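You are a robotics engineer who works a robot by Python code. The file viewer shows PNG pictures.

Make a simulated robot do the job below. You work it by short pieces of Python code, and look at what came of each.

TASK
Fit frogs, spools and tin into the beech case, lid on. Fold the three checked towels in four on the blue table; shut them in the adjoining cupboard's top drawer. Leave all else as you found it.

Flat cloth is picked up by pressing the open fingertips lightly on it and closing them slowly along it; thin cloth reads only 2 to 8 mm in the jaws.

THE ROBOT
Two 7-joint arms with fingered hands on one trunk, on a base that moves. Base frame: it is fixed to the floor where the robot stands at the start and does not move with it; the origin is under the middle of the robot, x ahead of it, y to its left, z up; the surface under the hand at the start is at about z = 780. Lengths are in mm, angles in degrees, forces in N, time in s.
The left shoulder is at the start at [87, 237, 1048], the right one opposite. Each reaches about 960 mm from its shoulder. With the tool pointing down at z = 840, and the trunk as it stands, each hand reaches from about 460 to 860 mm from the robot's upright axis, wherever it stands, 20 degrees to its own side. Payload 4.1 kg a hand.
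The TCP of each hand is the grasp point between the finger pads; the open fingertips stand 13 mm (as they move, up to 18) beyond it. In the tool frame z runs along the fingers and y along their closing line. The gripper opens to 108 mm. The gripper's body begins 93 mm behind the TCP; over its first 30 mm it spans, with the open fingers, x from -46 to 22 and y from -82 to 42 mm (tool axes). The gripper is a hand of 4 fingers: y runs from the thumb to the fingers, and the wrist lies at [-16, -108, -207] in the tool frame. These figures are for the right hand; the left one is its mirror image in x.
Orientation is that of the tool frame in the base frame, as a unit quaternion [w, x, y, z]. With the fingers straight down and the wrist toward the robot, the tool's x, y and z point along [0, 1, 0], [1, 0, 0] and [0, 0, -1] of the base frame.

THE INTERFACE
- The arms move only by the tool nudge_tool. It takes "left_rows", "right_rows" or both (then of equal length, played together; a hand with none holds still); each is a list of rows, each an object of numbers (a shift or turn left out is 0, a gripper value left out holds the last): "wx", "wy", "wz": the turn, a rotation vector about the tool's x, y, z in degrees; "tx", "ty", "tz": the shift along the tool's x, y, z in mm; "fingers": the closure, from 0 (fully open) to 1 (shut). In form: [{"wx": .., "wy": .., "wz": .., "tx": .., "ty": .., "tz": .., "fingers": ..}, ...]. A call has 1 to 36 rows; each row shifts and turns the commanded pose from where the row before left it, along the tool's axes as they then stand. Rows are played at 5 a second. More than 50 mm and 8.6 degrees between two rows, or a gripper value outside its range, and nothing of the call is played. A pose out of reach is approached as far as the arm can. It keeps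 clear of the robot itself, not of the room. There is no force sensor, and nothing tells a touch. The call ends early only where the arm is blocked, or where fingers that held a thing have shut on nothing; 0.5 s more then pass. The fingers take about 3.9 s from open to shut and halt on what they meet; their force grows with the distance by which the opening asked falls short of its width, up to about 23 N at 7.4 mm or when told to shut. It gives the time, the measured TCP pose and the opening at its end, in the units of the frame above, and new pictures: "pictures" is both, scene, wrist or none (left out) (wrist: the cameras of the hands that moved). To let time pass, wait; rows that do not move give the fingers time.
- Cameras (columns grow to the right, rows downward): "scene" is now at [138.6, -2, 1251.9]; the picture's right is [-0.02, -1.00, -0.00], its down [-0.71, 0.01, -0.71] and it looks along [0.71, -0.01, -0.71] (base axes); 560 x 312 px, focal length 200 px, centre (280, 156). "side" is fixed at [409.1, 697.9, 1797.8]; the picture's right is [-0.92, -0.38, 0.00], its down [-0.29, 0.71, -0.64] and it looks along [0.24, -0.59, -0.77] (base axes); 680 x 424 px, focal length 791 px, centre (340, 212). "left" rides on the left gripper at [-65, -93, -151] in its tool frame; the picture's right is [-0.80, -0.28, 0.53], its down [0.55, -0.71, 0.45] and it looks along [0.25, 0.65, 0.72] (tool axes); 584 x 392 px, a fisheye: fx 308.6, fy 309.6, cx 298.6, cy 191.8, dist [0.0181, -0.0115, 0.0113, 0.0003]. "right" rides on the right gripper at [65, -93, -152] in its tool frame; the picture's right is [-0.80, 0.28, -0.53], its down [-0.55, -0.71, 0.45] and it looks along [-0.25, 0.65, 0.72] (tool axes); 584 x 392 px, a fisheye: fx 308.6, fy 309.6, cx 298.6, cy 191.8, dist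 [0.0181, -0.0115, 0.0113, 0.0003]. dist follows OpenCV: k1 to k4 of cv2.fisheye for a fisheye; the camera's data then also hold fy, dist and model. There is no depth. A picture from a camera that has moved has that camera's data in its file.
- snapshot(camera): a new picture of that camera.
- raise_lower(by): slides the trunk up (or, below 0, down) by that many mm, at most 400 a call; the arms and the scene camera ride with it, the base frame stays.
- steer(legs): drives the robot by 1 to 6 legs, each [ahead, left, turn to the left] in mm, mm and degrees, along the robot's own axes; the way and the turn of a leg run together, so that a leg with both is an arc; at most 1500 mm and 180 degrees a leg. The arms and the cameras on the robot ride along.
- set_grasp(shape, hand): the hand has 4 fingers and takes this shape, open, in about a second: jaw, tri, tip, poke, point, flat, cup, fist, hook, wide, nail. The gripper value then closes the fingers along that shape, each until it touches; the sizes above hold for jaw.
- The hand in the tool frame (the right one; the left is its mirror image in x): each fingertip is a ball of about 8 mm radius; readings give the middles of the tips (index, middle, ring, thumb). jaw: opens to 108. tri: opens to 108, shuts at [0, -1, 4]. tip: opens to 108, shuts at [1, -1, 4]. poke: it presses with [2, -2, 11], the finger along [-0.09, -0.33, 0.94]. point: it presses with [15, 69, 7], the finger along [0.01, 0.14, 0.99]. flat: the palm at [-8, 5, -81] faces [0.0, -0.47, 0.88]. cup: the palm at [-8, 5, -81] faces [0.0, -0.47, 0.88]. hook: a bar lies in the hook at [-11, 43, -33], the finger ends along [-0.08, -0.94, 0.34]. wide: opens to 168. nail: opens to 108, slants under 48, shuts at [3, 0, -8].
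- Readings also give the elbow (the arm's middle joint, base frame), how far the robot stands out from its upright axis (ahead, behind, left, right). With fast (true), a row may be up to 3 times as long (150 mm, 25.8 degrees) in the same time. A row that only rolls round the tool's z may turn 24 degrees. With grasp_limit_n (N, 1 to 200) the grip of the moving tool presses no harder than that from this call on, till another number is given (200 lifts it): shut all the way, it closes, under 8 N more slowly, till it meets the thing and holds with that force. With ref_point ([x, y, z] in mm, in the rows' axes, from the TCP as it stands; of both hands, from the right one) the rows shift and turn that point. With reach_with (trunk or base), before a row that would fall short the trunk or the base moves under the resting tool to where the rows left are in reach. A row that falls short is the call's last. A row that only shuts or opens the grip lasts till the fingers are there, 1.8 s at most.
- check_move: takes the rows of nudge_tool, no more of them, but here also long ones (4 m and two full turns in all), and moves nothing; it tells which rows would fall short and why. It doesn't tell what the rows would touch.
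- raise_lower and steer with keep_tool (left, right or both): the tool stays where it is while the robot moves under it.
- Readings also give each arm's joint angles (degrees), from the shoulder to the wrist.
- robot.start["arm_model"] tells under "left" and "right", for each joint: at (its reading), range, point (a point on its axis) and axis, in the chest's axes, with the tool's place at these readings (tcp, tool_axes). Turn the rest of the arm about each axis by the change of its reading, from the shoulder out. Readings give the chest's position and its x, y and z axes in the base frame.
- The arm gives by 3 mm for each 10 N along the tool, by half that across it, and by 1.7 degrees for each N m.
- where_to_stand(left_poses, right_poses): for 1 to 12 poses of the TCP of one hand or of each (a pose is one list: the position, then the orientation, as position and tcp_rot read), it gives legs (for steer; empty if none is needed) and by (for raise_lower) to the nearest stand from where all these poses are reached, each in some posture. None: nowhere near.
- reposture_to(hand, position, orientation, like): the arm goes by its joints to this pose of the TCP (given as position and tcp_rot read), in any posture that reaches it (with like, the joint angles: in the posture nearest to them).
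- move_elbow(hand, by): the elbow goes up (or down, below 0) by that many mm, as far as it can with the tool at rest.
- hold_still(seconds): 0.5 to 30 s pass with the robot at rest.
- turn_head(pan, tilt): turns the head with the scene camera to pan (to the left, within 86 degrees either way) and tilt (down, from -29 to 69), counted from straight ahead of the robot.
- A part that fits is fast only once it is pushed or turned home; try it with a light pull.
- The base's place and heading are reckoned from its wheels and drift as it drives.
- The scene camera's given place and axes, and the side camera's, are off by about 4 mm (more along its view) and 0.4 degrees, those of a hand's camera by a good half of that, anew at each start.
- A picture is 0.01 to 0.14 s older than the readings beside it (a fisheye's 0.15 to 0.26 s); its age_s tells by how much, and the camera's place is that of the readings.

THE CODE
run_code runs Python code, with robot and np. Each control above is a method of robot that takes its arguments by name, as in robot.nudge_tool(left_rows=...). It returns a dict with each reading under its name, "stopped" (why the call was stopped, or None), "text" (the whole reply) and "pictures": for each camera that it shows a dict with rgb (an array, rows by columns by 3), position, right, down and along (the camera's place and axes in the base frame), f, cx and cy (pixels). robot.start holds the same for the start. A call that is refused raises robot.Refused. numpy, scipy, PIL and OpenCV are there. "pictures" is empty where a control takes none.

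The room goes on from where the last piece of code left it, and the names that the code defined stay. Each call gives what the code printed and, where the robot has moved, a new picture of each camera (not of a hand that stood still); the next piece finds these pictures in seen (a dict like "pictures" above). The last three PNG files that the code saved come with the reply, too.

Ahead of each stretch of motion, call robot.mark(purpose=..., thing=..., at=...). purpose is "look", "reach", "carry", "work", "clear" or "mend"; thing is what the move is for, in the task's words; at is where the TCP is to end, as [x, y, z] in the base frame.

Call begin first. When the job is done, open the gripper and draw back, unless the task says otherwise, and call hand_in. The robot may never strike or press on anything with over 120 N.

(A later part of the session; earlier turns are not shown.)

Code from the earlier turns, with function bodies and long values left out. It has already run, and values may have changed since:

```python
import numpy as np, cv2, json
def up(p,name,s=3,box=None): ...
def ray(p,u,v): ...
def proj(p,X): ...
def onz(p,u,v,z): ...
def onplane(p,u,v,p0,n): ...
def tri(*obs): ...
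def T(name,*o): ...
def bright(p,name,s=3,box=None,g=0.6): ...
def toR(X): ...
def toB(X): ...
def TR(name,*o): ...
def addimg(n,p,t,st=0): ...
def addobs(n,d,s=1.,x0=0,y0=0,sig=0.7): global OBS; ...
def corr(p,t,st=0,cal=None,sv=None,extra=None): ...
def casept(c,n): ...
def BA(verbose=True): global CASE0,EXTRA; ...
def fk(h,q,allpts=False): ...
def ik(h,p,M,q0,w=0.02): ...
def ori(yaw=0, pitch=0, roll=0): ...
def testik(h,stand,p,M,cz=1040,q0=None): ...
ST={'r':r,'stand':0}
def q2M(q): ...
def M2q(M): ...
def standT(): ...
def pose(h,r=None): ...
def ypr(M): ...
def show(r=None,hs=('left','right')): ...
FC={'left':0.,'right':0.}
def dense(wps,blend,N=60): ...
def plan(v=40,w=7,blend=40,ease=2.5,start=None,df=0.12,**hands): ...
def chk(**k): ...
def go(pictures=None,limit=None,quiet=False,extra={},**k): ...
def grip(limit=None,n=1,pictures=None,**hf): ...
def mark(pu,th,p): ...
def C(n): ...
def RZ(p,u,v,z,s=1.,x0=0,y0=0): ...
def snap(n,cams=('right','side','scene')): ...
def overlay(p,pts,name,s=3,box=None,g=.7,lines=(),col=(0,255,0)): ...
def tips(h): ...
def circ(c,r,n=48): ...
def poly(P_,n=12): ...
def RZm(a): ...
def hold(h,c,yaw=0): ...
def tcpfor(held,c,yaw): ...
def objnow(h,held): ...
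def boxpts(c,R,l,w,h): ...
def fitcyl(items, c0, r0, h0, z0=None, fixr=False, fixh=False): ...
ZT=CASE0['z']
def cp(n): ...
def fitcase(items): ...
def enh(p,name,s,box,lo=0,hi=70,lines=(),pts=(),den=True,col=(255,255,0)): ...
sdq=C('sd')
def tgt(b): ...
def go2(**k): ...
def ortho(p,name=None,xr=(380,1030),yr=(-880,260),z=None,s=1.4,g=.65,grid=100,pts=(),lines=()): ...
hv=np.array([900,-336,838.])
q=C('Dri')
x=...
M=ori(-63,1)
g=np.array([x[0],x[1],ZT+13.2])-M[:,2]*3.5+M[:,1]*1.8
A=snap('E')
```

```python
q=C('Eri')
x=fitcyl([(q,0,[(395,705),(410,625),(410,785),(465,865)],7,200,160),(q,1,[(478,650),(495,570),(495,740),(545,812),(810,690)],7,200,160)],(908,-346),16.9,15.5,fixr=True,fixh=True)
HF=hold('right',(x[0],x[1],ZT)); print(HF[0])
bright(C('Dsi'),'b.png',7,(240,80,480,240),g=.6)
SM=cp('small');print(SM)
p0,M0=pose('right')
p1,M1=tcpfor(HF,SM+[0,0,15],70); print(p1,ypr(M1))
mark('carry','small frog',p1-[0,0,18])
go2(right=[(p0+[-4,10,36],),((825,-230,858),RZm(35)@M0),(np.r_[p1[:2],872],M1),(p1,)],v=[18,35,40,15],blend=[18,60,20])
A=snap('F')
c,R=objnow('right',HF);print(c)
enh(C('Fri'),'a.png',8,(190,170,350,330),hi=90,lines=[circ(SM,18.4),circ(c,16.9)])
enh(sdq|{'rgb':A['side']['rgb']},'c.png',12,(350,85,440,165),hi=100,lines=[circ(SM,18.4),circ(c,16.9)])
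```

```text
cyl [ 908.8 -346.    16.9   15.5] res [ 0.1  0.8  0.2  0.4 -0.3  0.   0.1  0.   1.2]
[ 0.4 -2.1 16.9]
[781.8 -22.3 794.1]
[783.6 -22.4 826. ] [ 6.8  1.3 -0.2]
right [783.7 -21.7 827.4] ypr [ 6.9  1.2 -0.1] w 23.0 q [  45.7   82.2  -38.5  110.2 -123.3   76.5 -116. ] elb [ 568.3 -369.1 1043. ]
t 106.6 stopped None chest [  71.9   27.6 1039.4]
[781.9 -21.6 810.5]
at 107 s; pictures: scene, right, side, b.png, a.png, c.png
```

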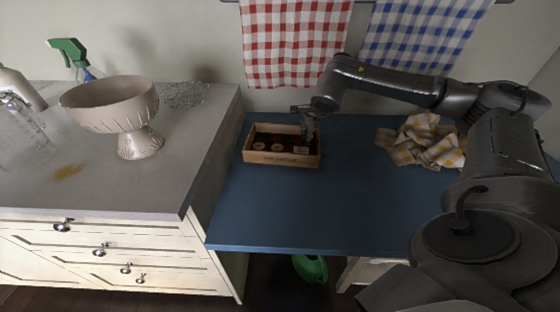

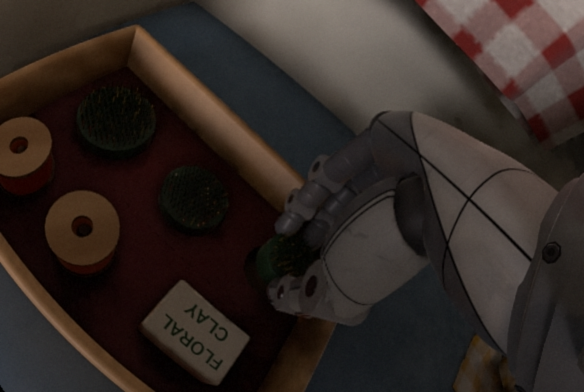

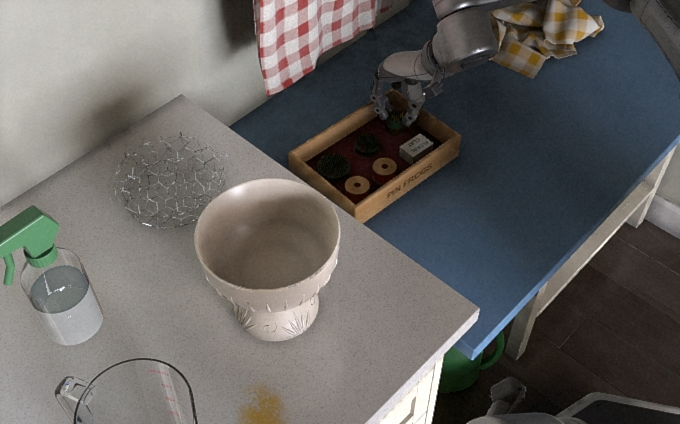

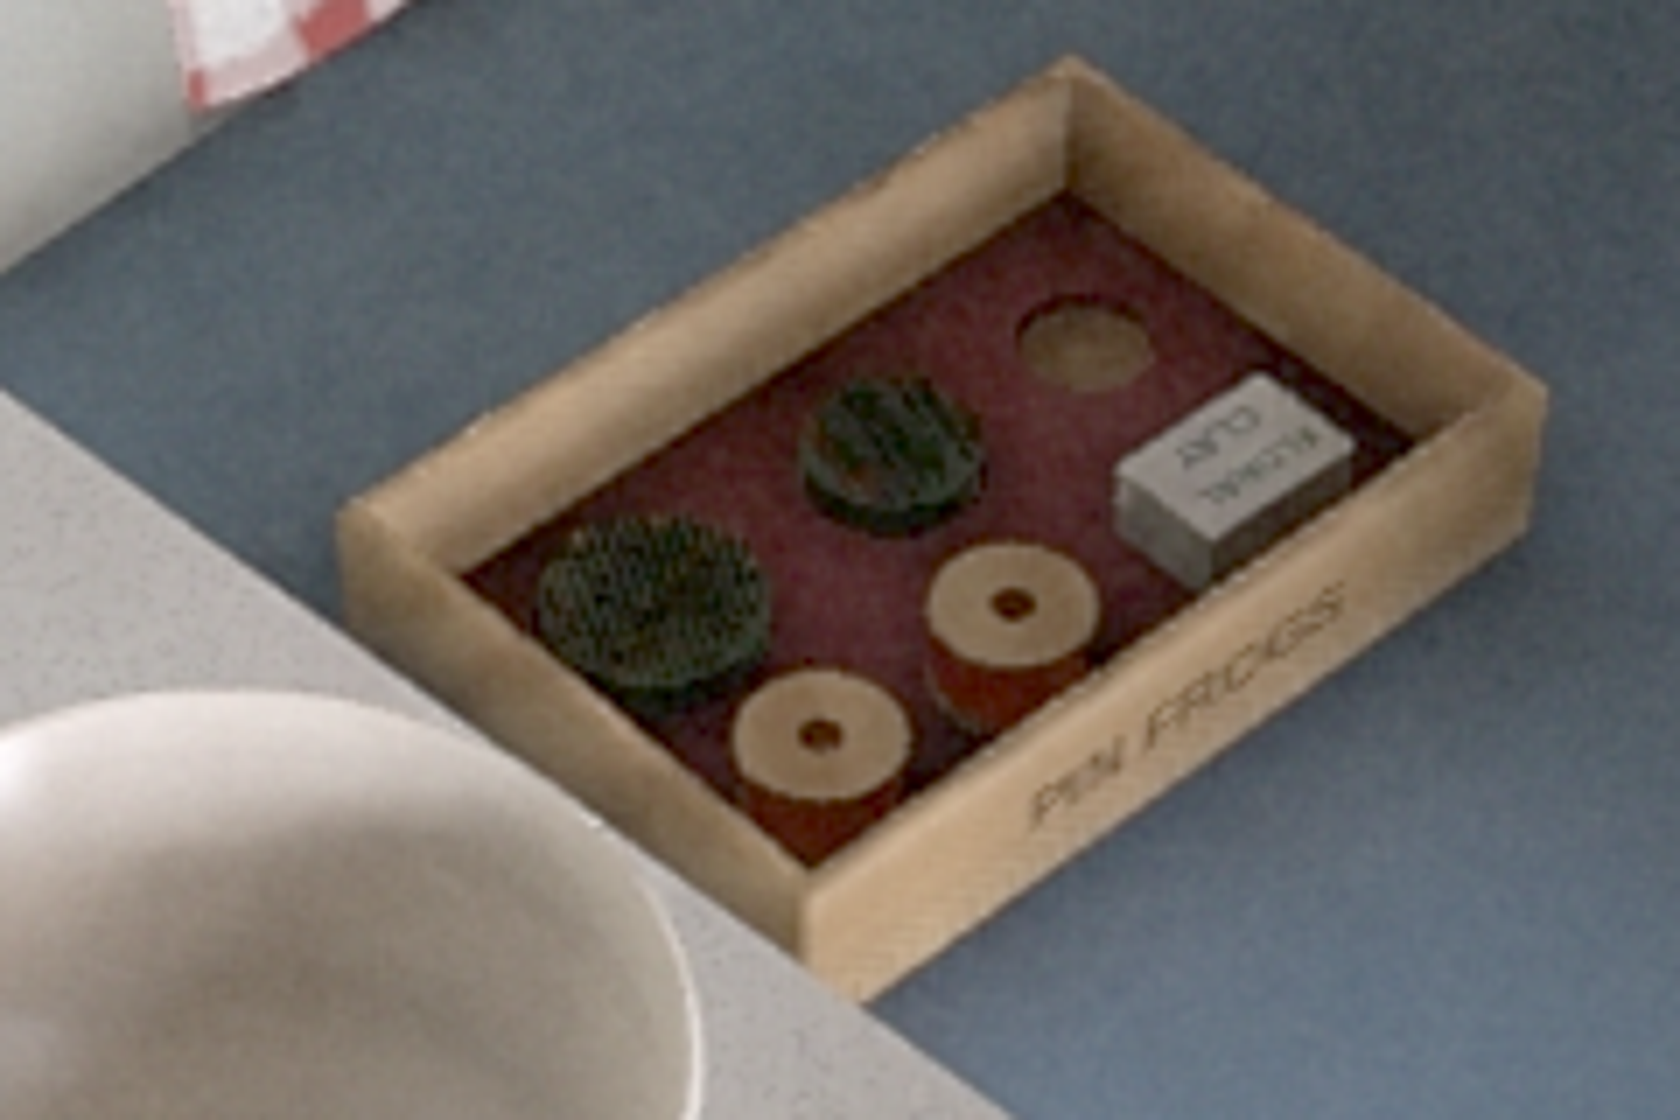

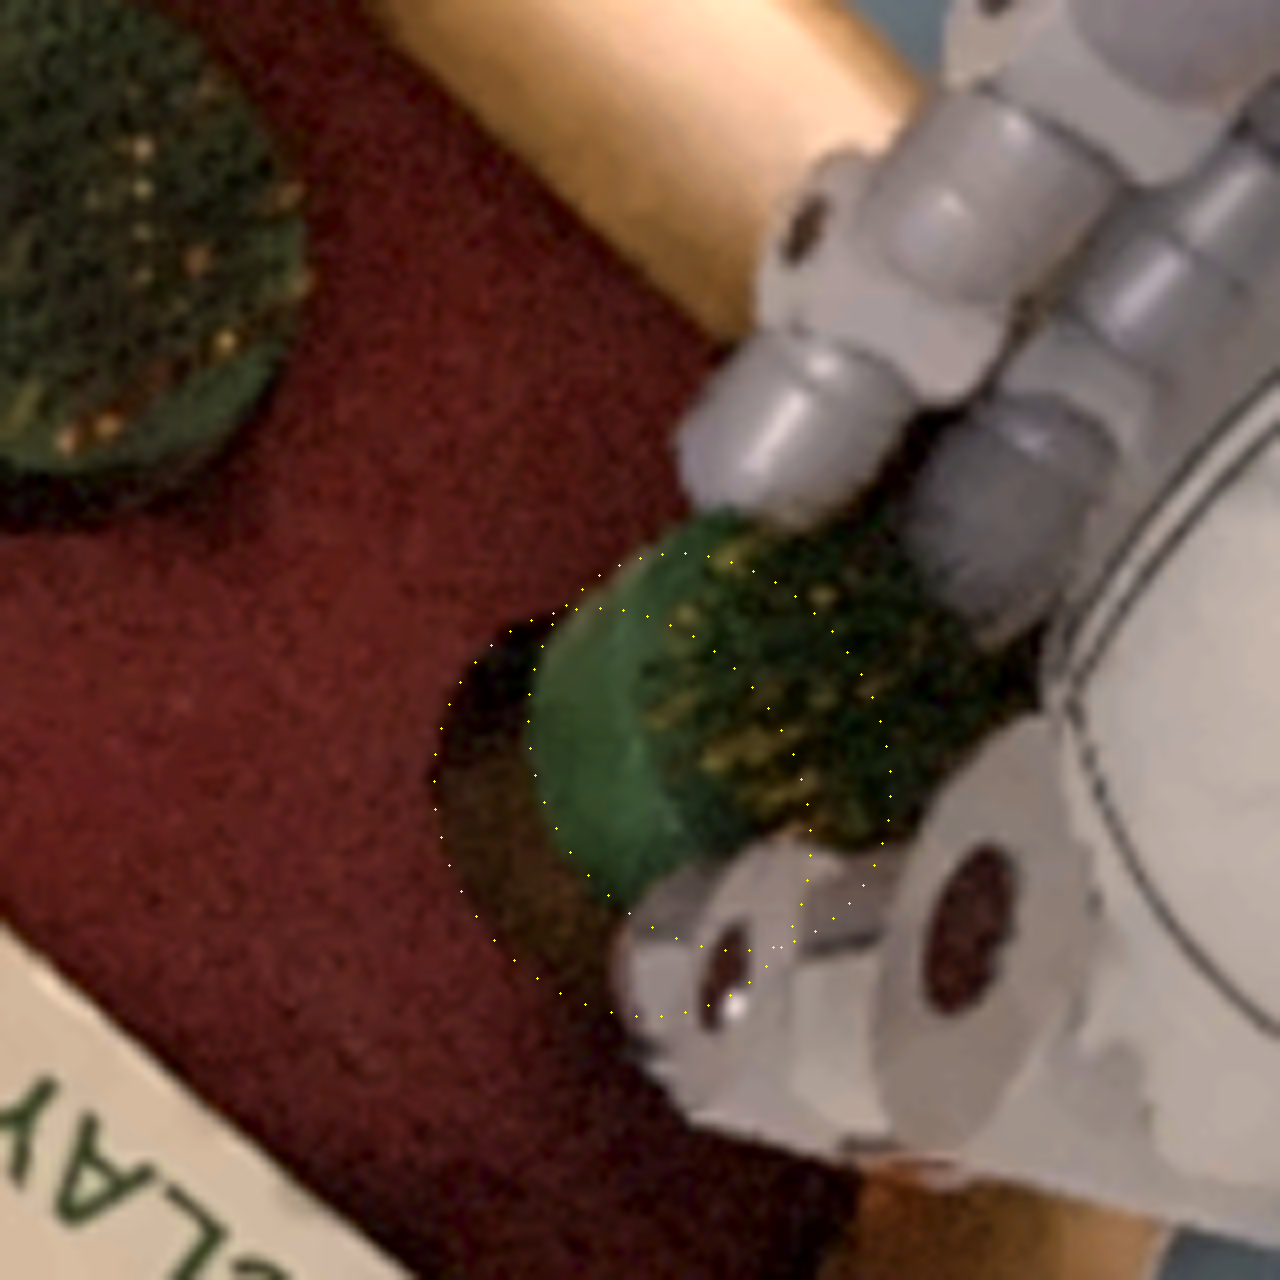

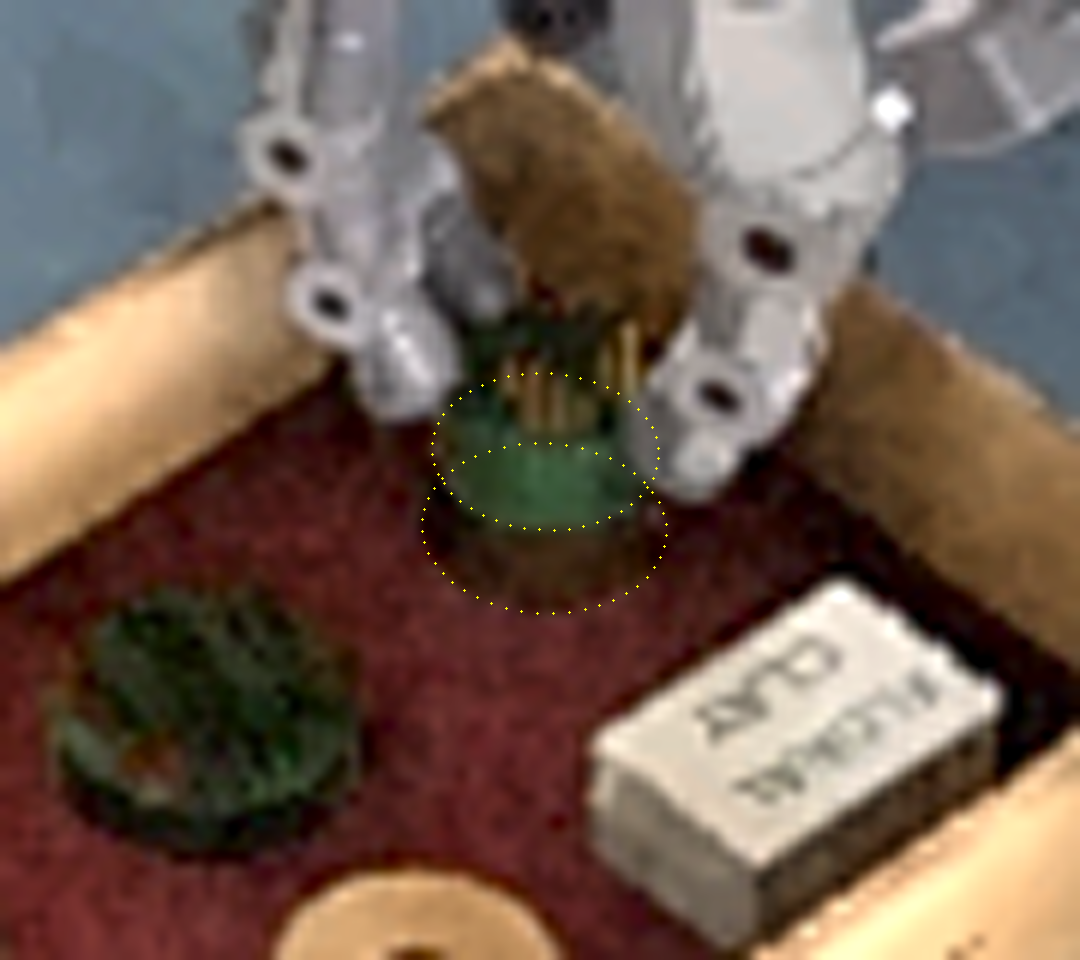

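```python
p,M=pose('right')
go(right=[(p+[0.3,-0.7,-7],),(p+[0.3,-0.7,-20.2],)],v=[7,5],blend=3,ease=1.5)
c,R=objnow('right',HF);print(c)
mark('clear','small frog',p+[0,0,45])
r=robot.nudge_tool(right_rows=[dict(fingers=0.66)]);ST['r']=r;FC['right']=.66;print(r['right_grip_width'])
p,M=pose('right')
go(right=[(p+[0,0,55],)],v=16)
A=snap('G')
enh(C('Gri'),'a.png',4,(0,40,350,392),hi=110,lines=[circ(SM,18.4),circ(SM+[0,0,10.4],16.9)])
enh(sdq|{'rgb':A['side']['rgb']},'c.png',8,(280,85,470,230),hi=130,lines=[circ(SM,18.4),circ(SM+[0,0,10.4],16.9)])
```

```text
right [783.7 -22.3 812.9] ypr [ 6.9  1.8 -0.1] w 23.0 q [  43.4   81.2  -37.8  110.3 -125.6   75.5 -115.5] elb [ 567.3 -369.4 1033. ]
t 107.8 stopped None chest [  70.2   27.7 1039.9]
[782.1 -22.2 796. ]
37.8
right [784.3 -22.5 862.5] ypr [ 6.8  1.2 -0.1] w 37.8 q [  47.7   83.2  -35.9  109.8 -120.2   79.4 -118.3] elb [ 568.3 -369.1 1055. ]
t 110.8 stopped None chest [  71.8   27.6 1039.6]
at 111 s; pictures: scene, right, side, a.png, c.png
```

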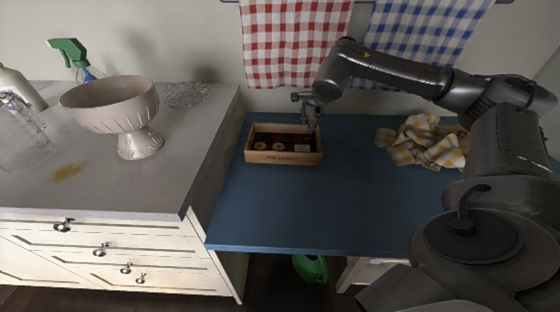

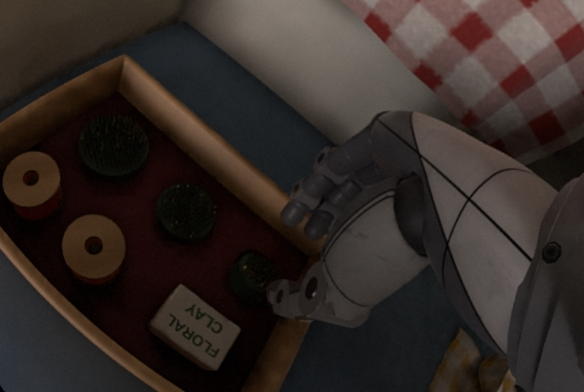

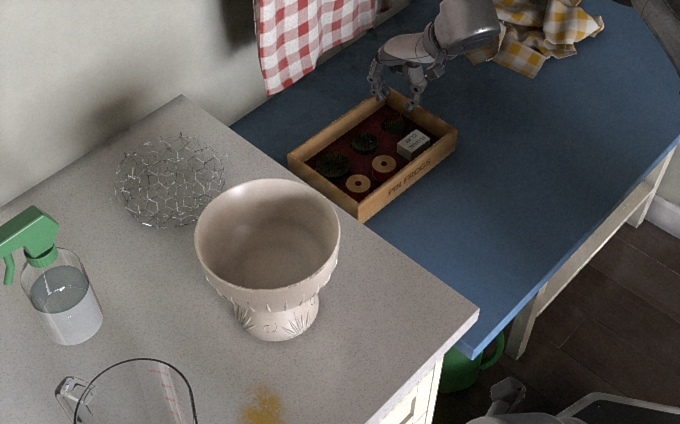

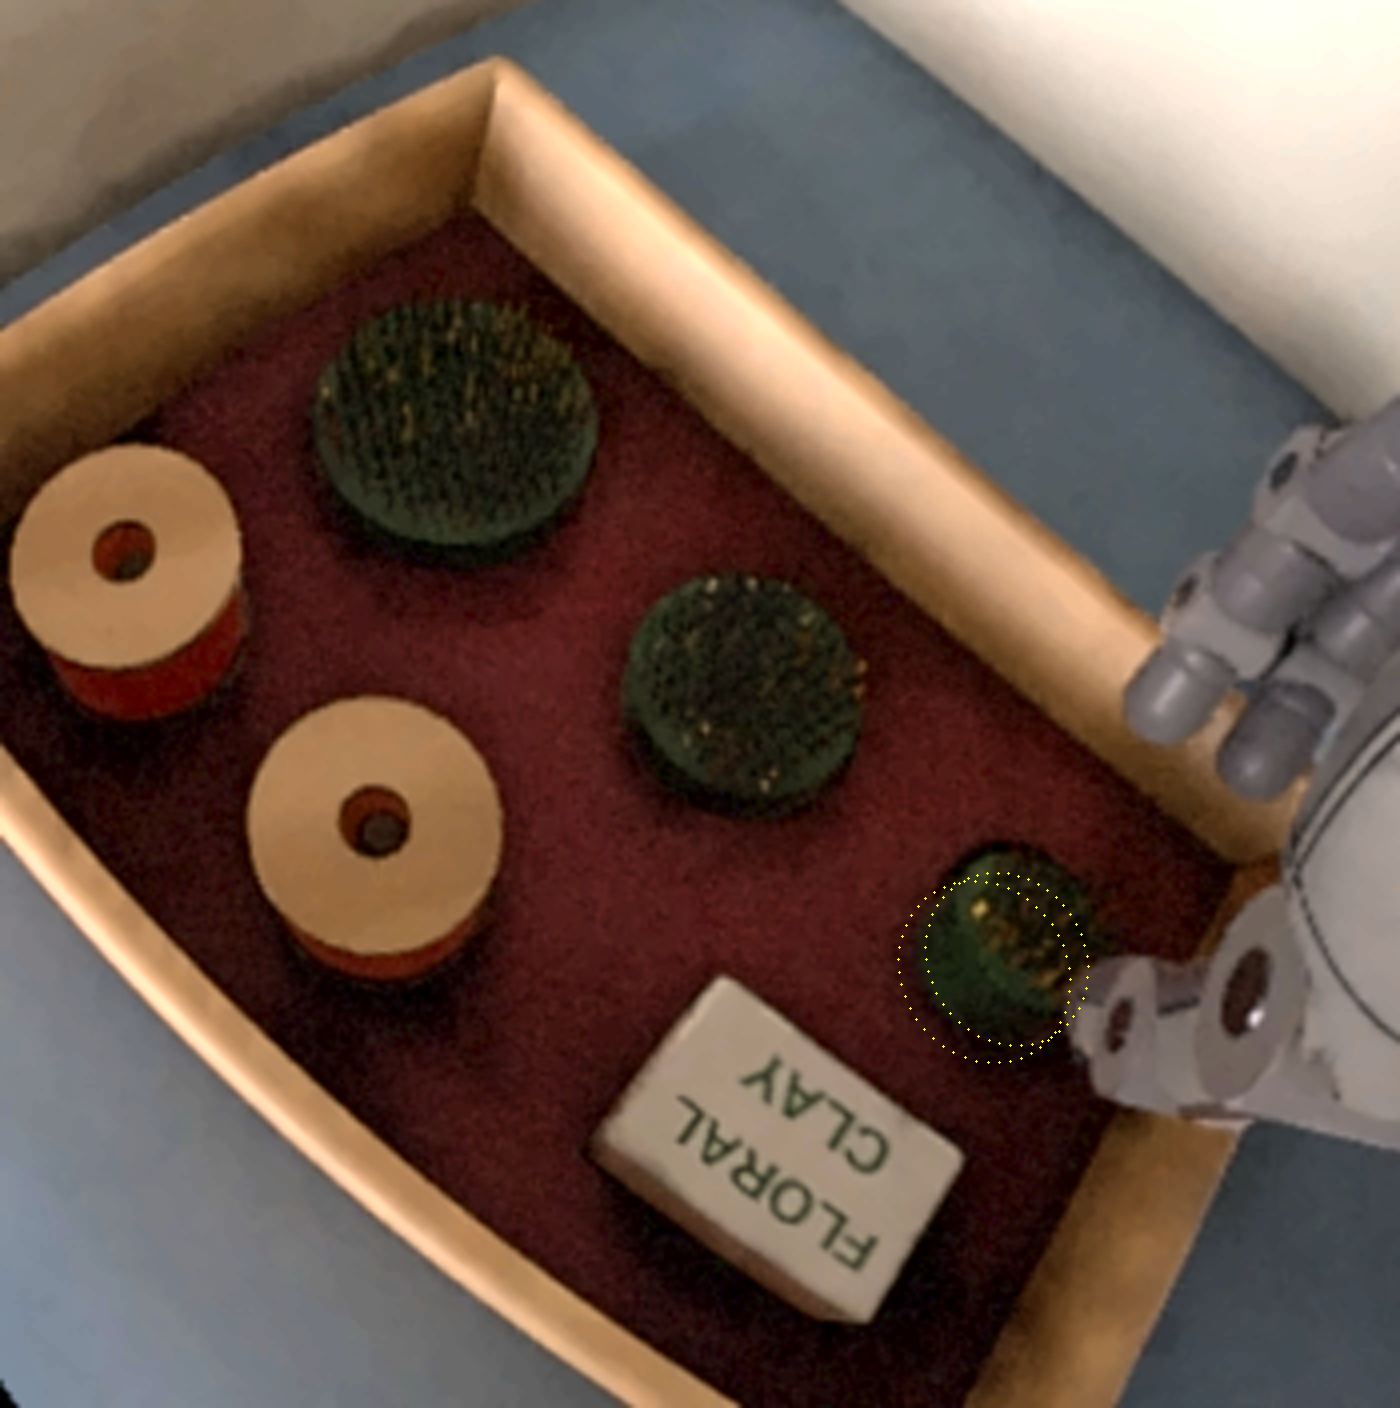

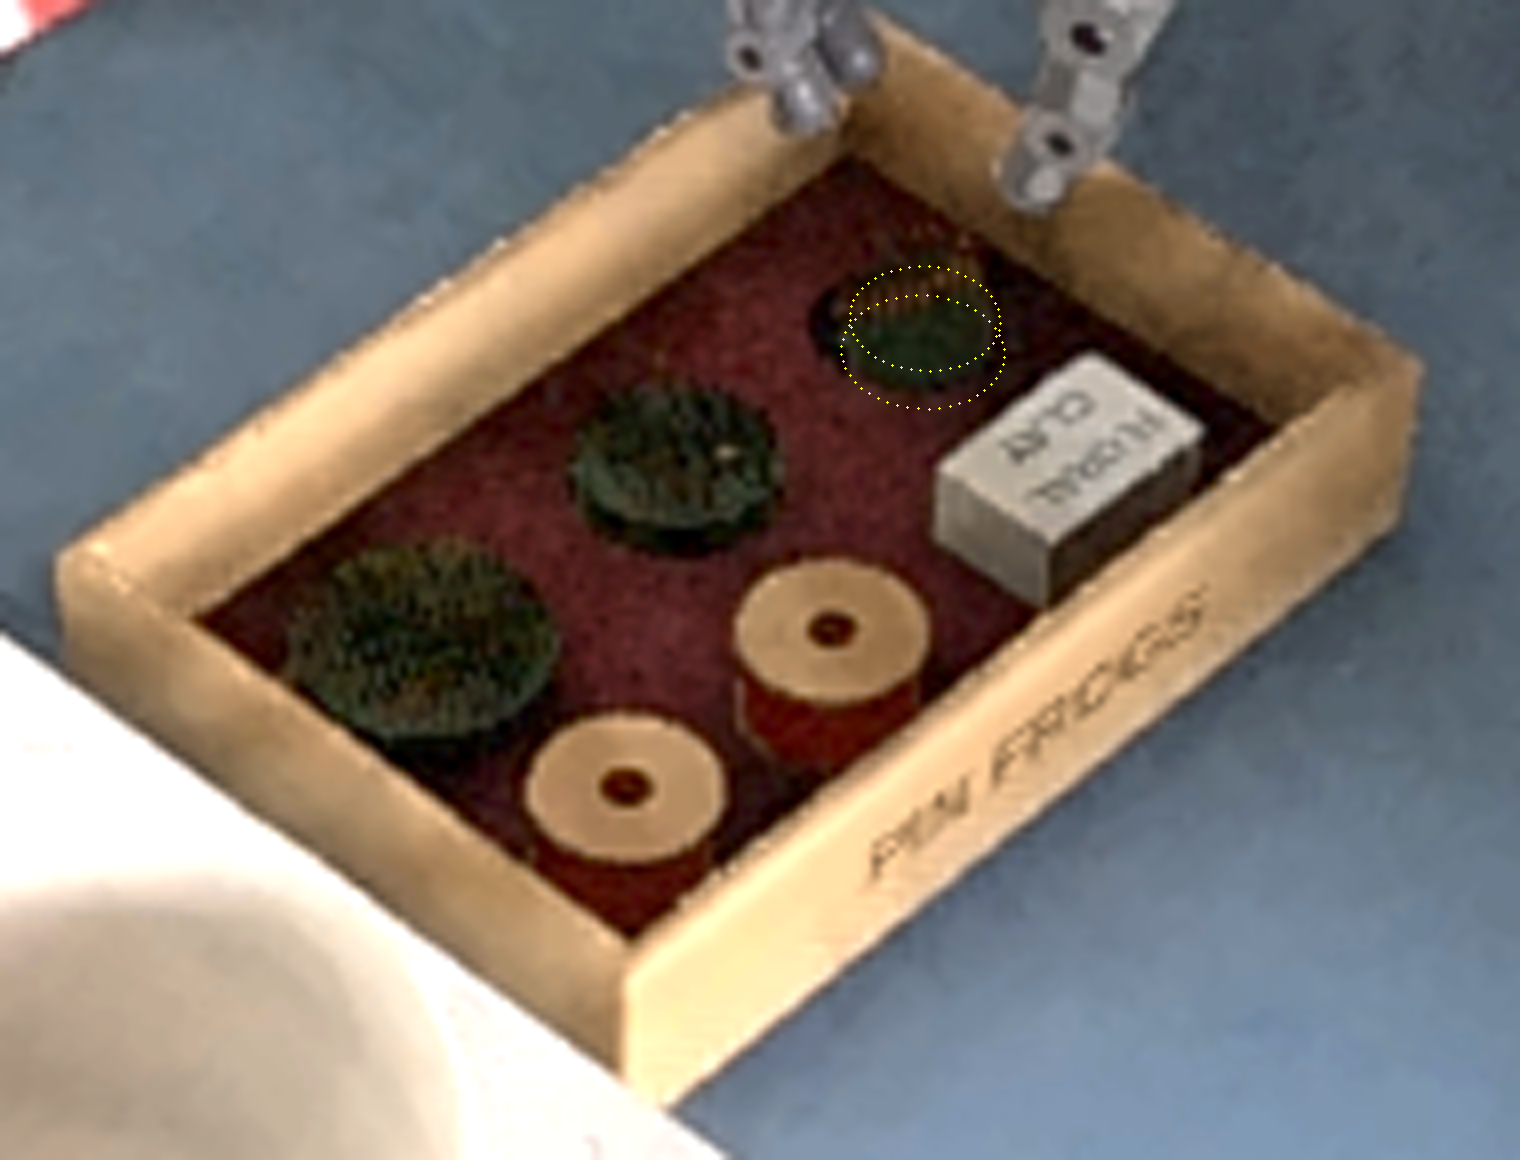

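```python
q=C('Gri')
fitcase([(q,dict(BLt=(497,55),BLi=(470,208),BRi=(1233,862)),4,0,40),(sdq,dict(BLt=(55,560),FRt=(1422,366),FLt=(625,985),BRi=(850,152)),8,280,85)])
SM=cp('small');print(SM)
enh(q,'a.png',14,(215,235,295,315),hi=70,lines=[circ(SM,18.4)])
enh(sdq|{'rgb':A['side']['rgb']},'c.png',24,(372,105,414,145),hi=70,lines=[circ(SM,18.4)])
```

```text
case [764.3  59.1  -1.5] [ 0.2 -0.5 -0.6 -0.3 -0.2  1.6  0.2 -0.4 -0.6 -1.1  0.2 -0.8 -0.6  0.3]
[794.2 -21.7 794.1]
at 111 s; pictures: a.png, c.png
```

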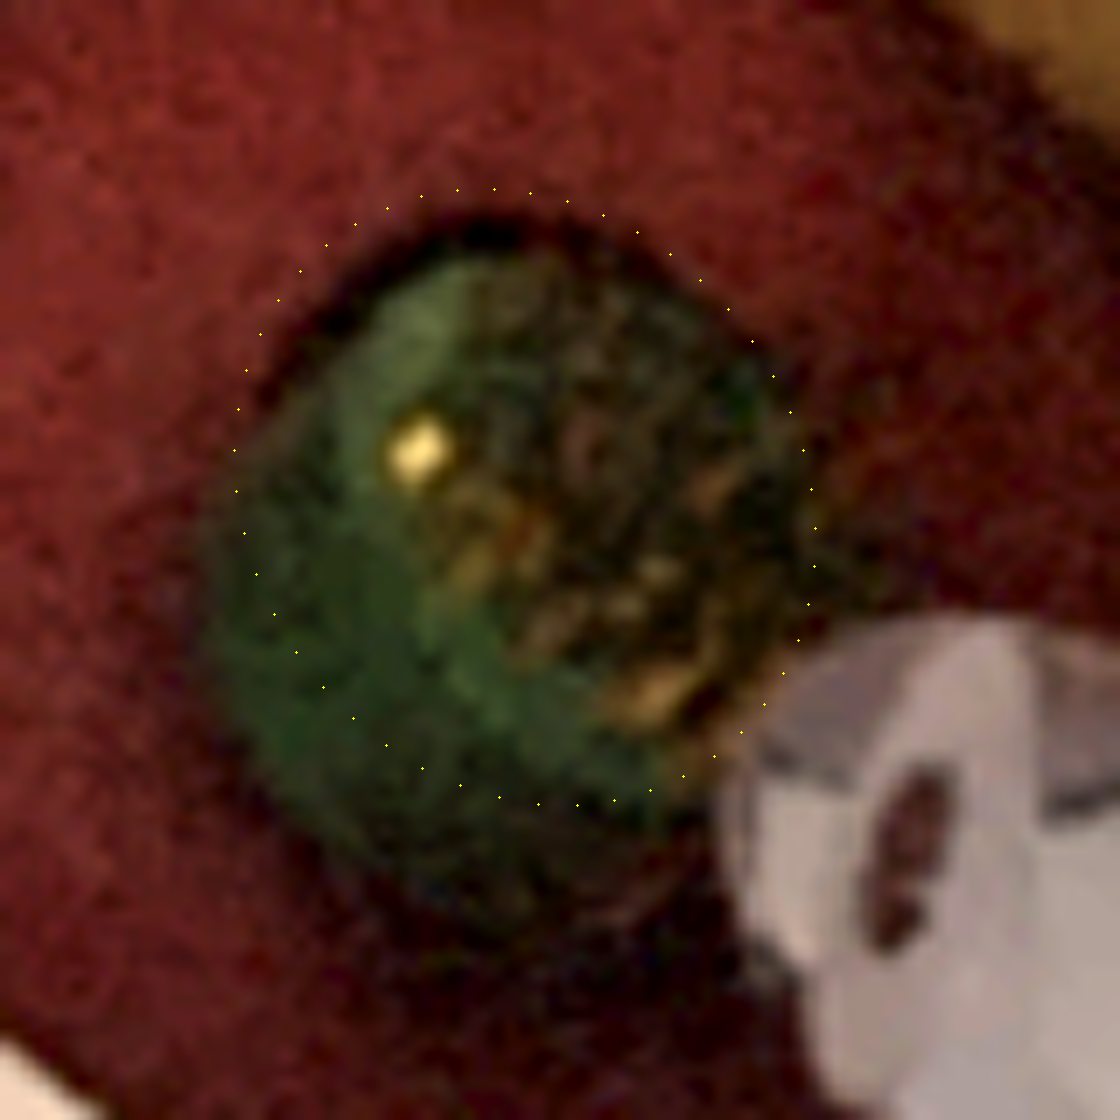

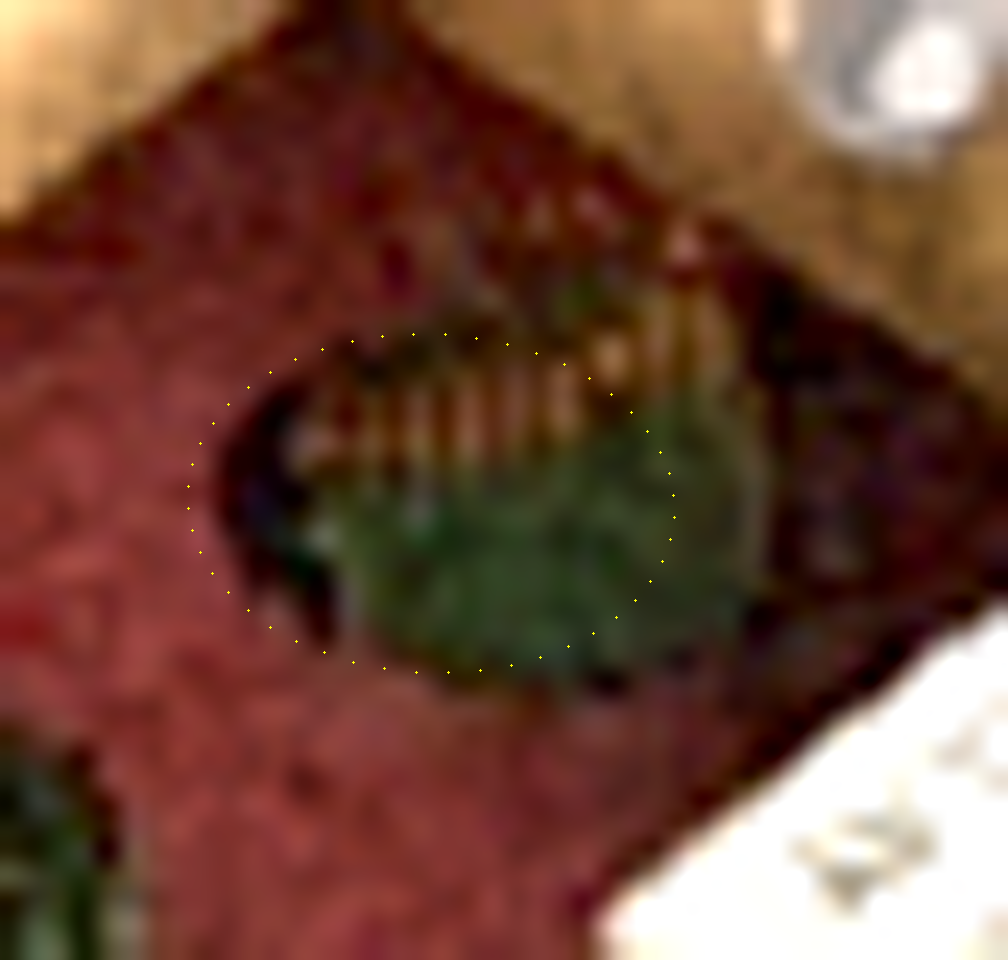

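```python
mark('mend','small frog',(768,-22,808))
r=robot.set_grasp(shape='poke',hand='right');ST['r']=r;FC['right']=0
print(r['right_fingertips'],r['right_grip_width']);show(hs=('right',))
A=snap('I')
bright(A['right'],'a.png',3,g=.55);bright(A['side'],'c.png',9,(340,10,490,170),g=.6)
print(RZ(q,200,590,798,14,215,235),RZ(q,330,850,799,14,215,235),RZ(q,520,940,798,14,215,235),RZ(sdq,772,490,798,24,372,105),RZ(sdq,560,690,797,24,372,105))
fitcyl([(q,0,[(255,400),(340,285),(470,212),(580,225)],14,215,235),(sdq,0,[(212,490),(250,400),(235,570),(310,640)],24,372,105)],SM,18.4,0,z0=794.1,fixr=True)
```

```text
[[2.4, 4.0, 4.0], [-9.8, -2.7, -47.6], [-26.6, -7.8, -53.4], [5.0, -2.2, -42.0]] 0.0
right [784.2 -22.5 862.4] ypr [ 6.9  1.2 -0.1] w 0.0 q [  47.7   83.2  -35.9  109.8 -120.2   79.4 -118.2] elb [ 567.3 -369.4 1055. ]
t 112.4 stopped None chest [  71.7   27.6 1039.7]
[775.1  -7.6 798. ] [766.7 -20.7 799. ] [769.2 -32.6 798. ] [773.7 -37.  798. ] [772.1 -10.7 797. ]
cyl [793.4 -23.2  18.4   0. ] res [ 0.3 -0.7  0.3  0.1 -0.1 -0.   0.   0.4]
at 112 s; pictures: scene, right, side, a.png, c.png
```

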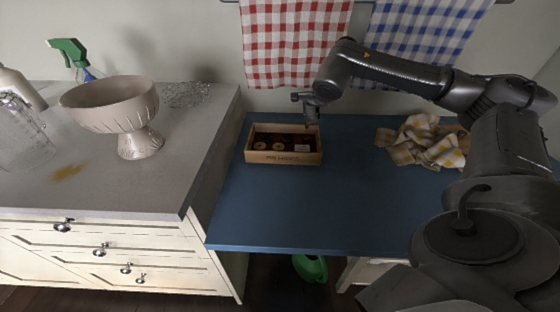

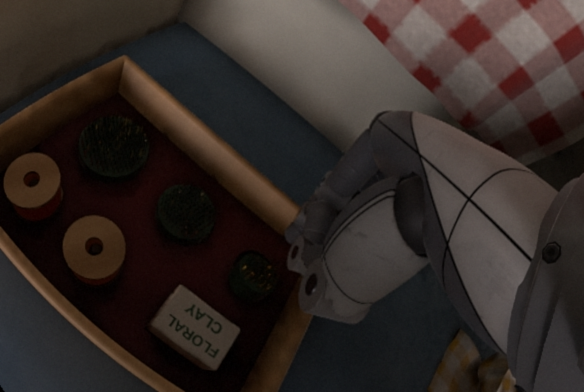

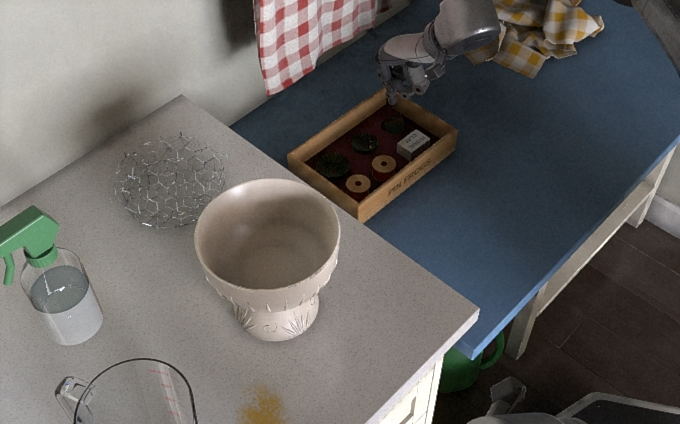

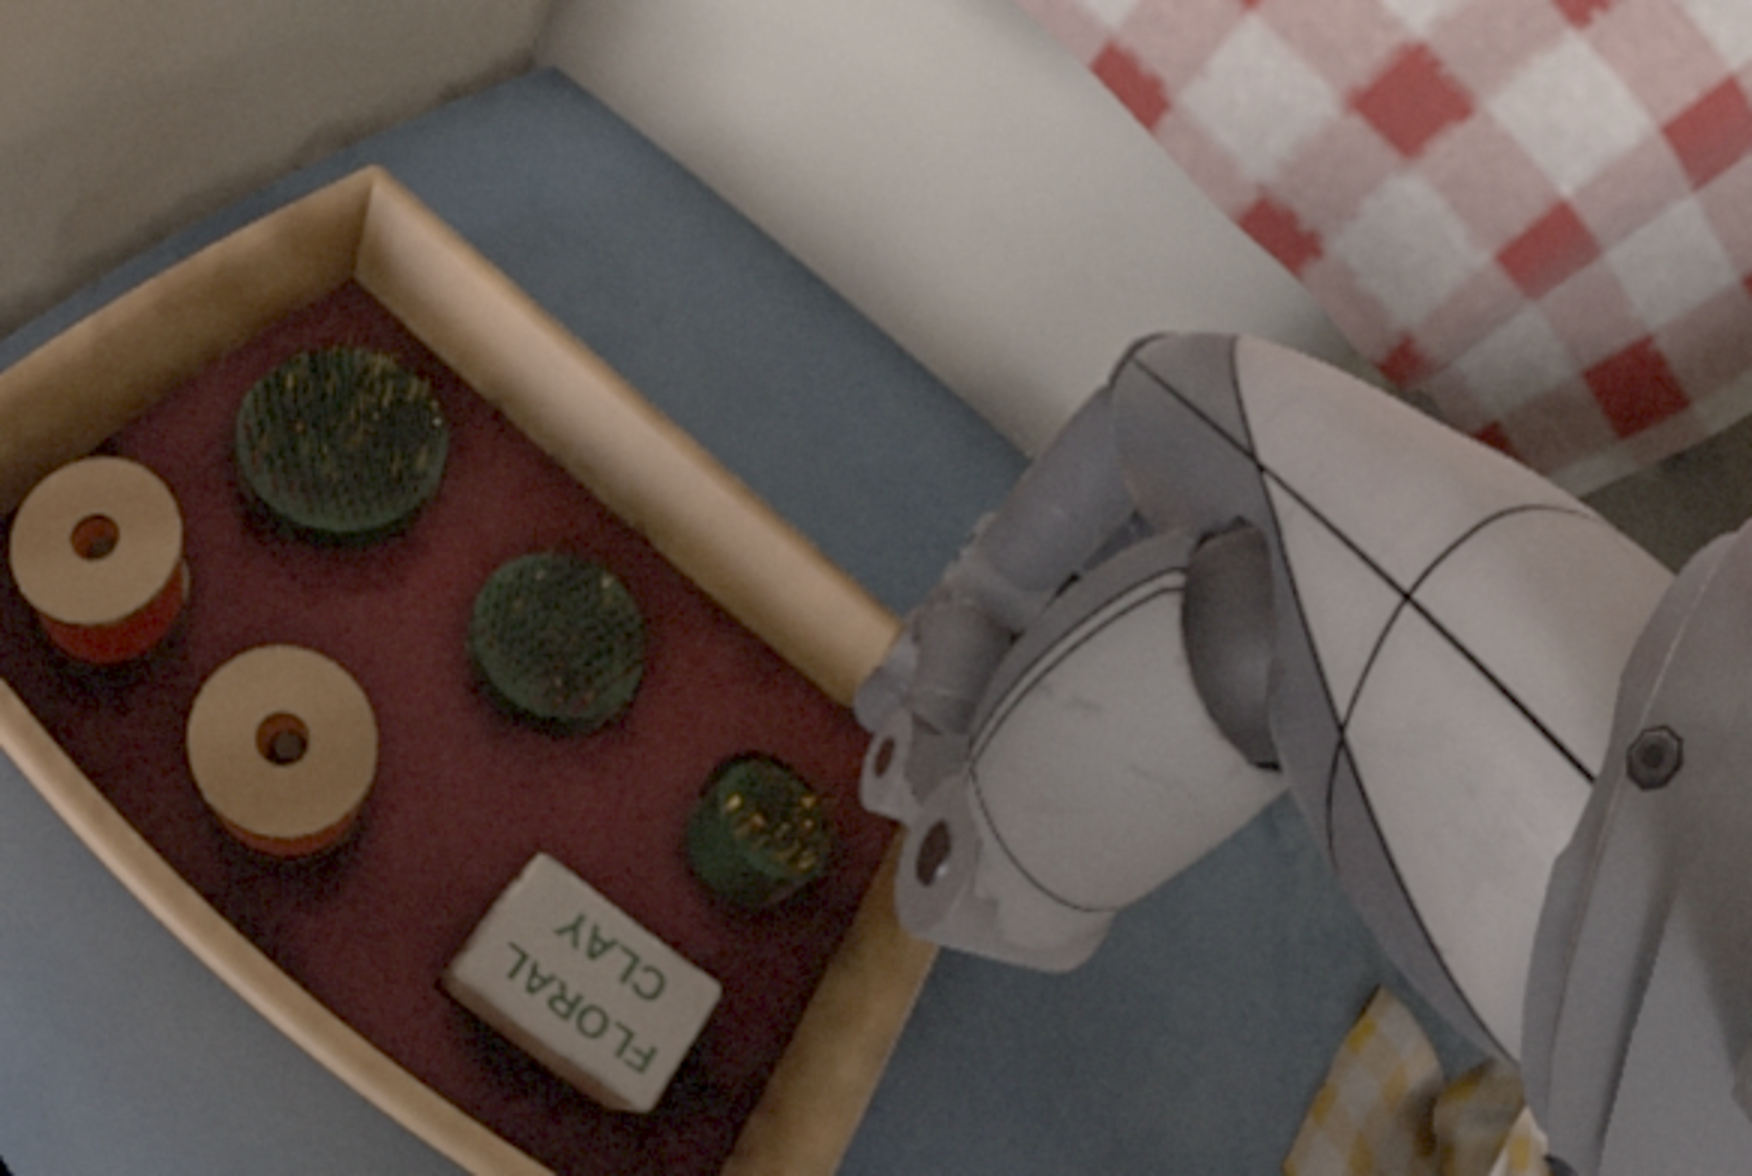

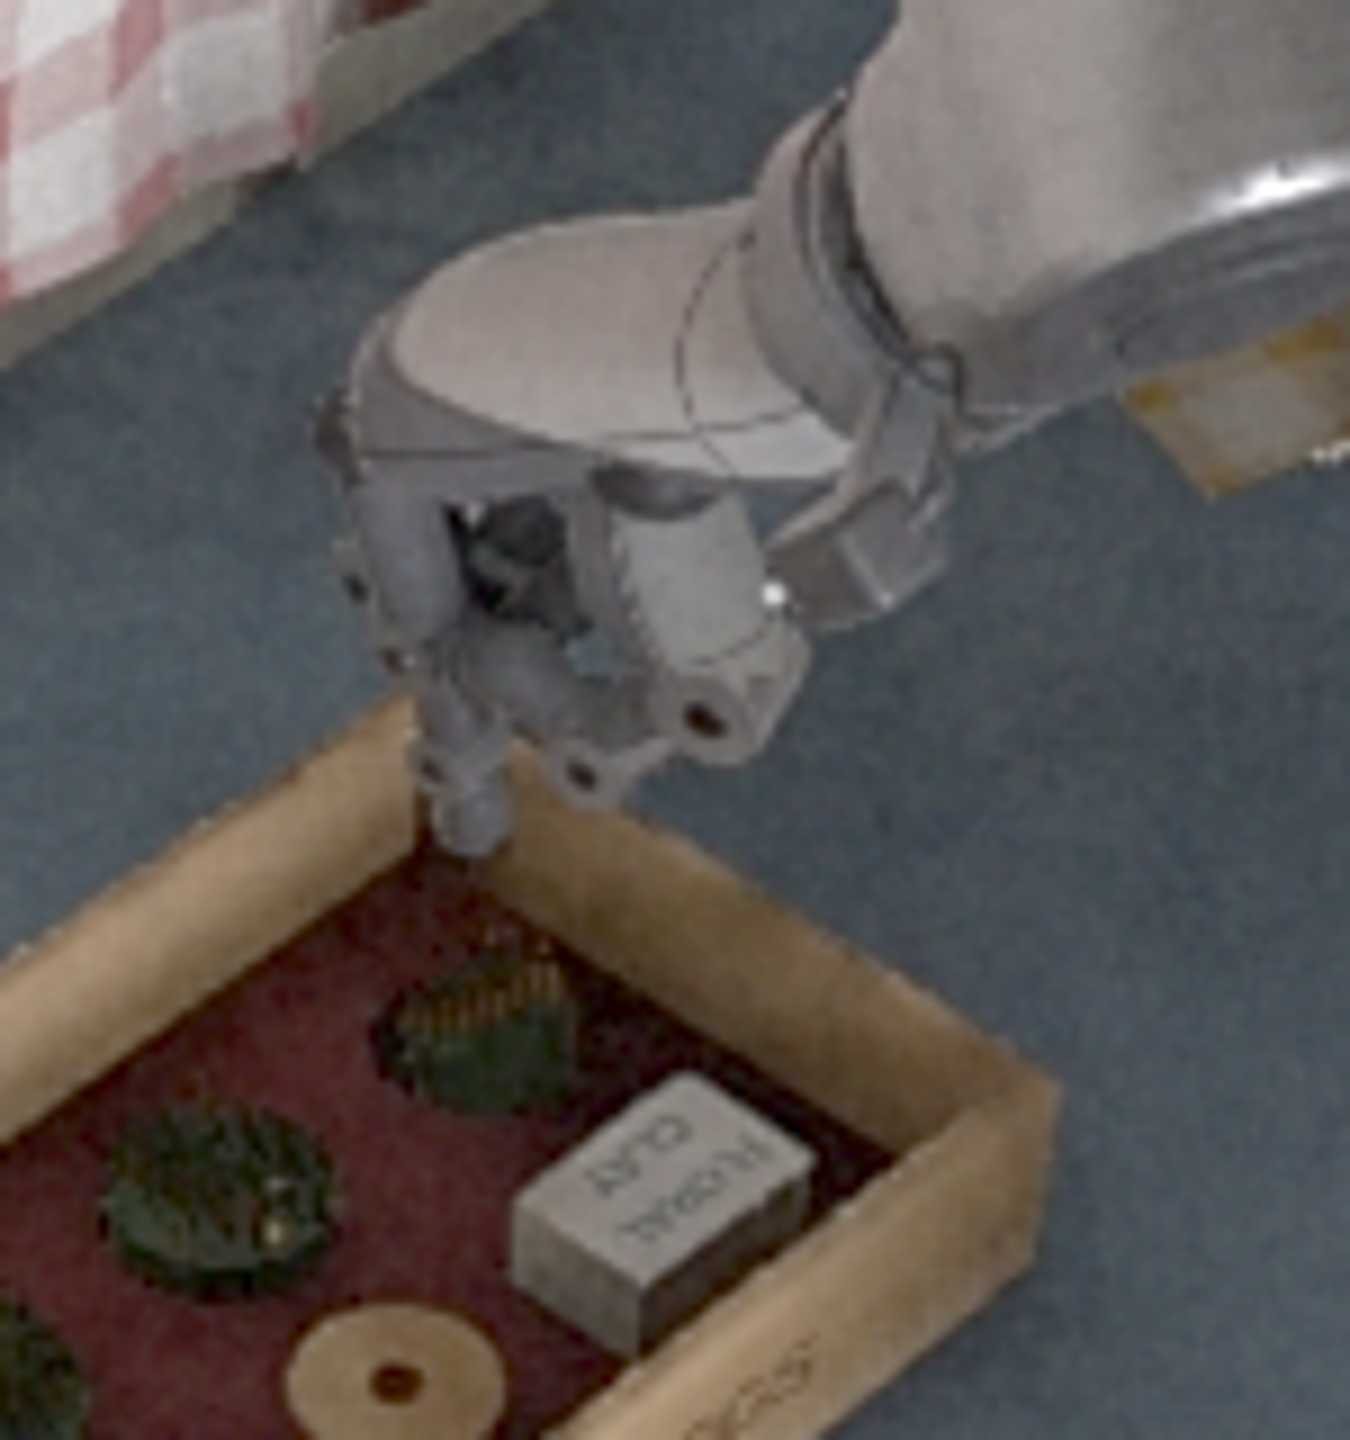

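```python
M=ori(0,10); tipo=M@np.array([2.4,4,4.])
b0=np.array([754.5,-23.2,805.5])
go2(right=[(b0+[0,0,28]-tipo,M),(b0-tipo,),(np.array([768.3,-23.2,805.5])-tipo,)],v=[18,10,3],blend=[10,2],ease=1.5)
print(tips('right')[0])
A=snap('J')
enh(C('Jri'),'a.png',8,(220,150,380,310),hi=80,lines=[circ([793.4,-23.2,794.1],18.4)])
enh(sdq|{'rgb':A['side']['rgb']},'c.png',14,(360,90,430,155),hi=90,lines=[circ([793.4,-23.2,794.1],18.4)])
```

```text
right [764.  -25.9 808.6] ypr [-0.1 10.1  0.1] w 0.0 q [  42.5   81.3  -39.1  121.  -137.8   83.1  -99.4] elb [ 565.8 -371.  1030. ]
t 115.1 stopped None chest [  71.4   27.6 1039.7]
[765.2 -23.7 805. ]
at 115 s; pictures: scene, right, side, a.png, c.png
```

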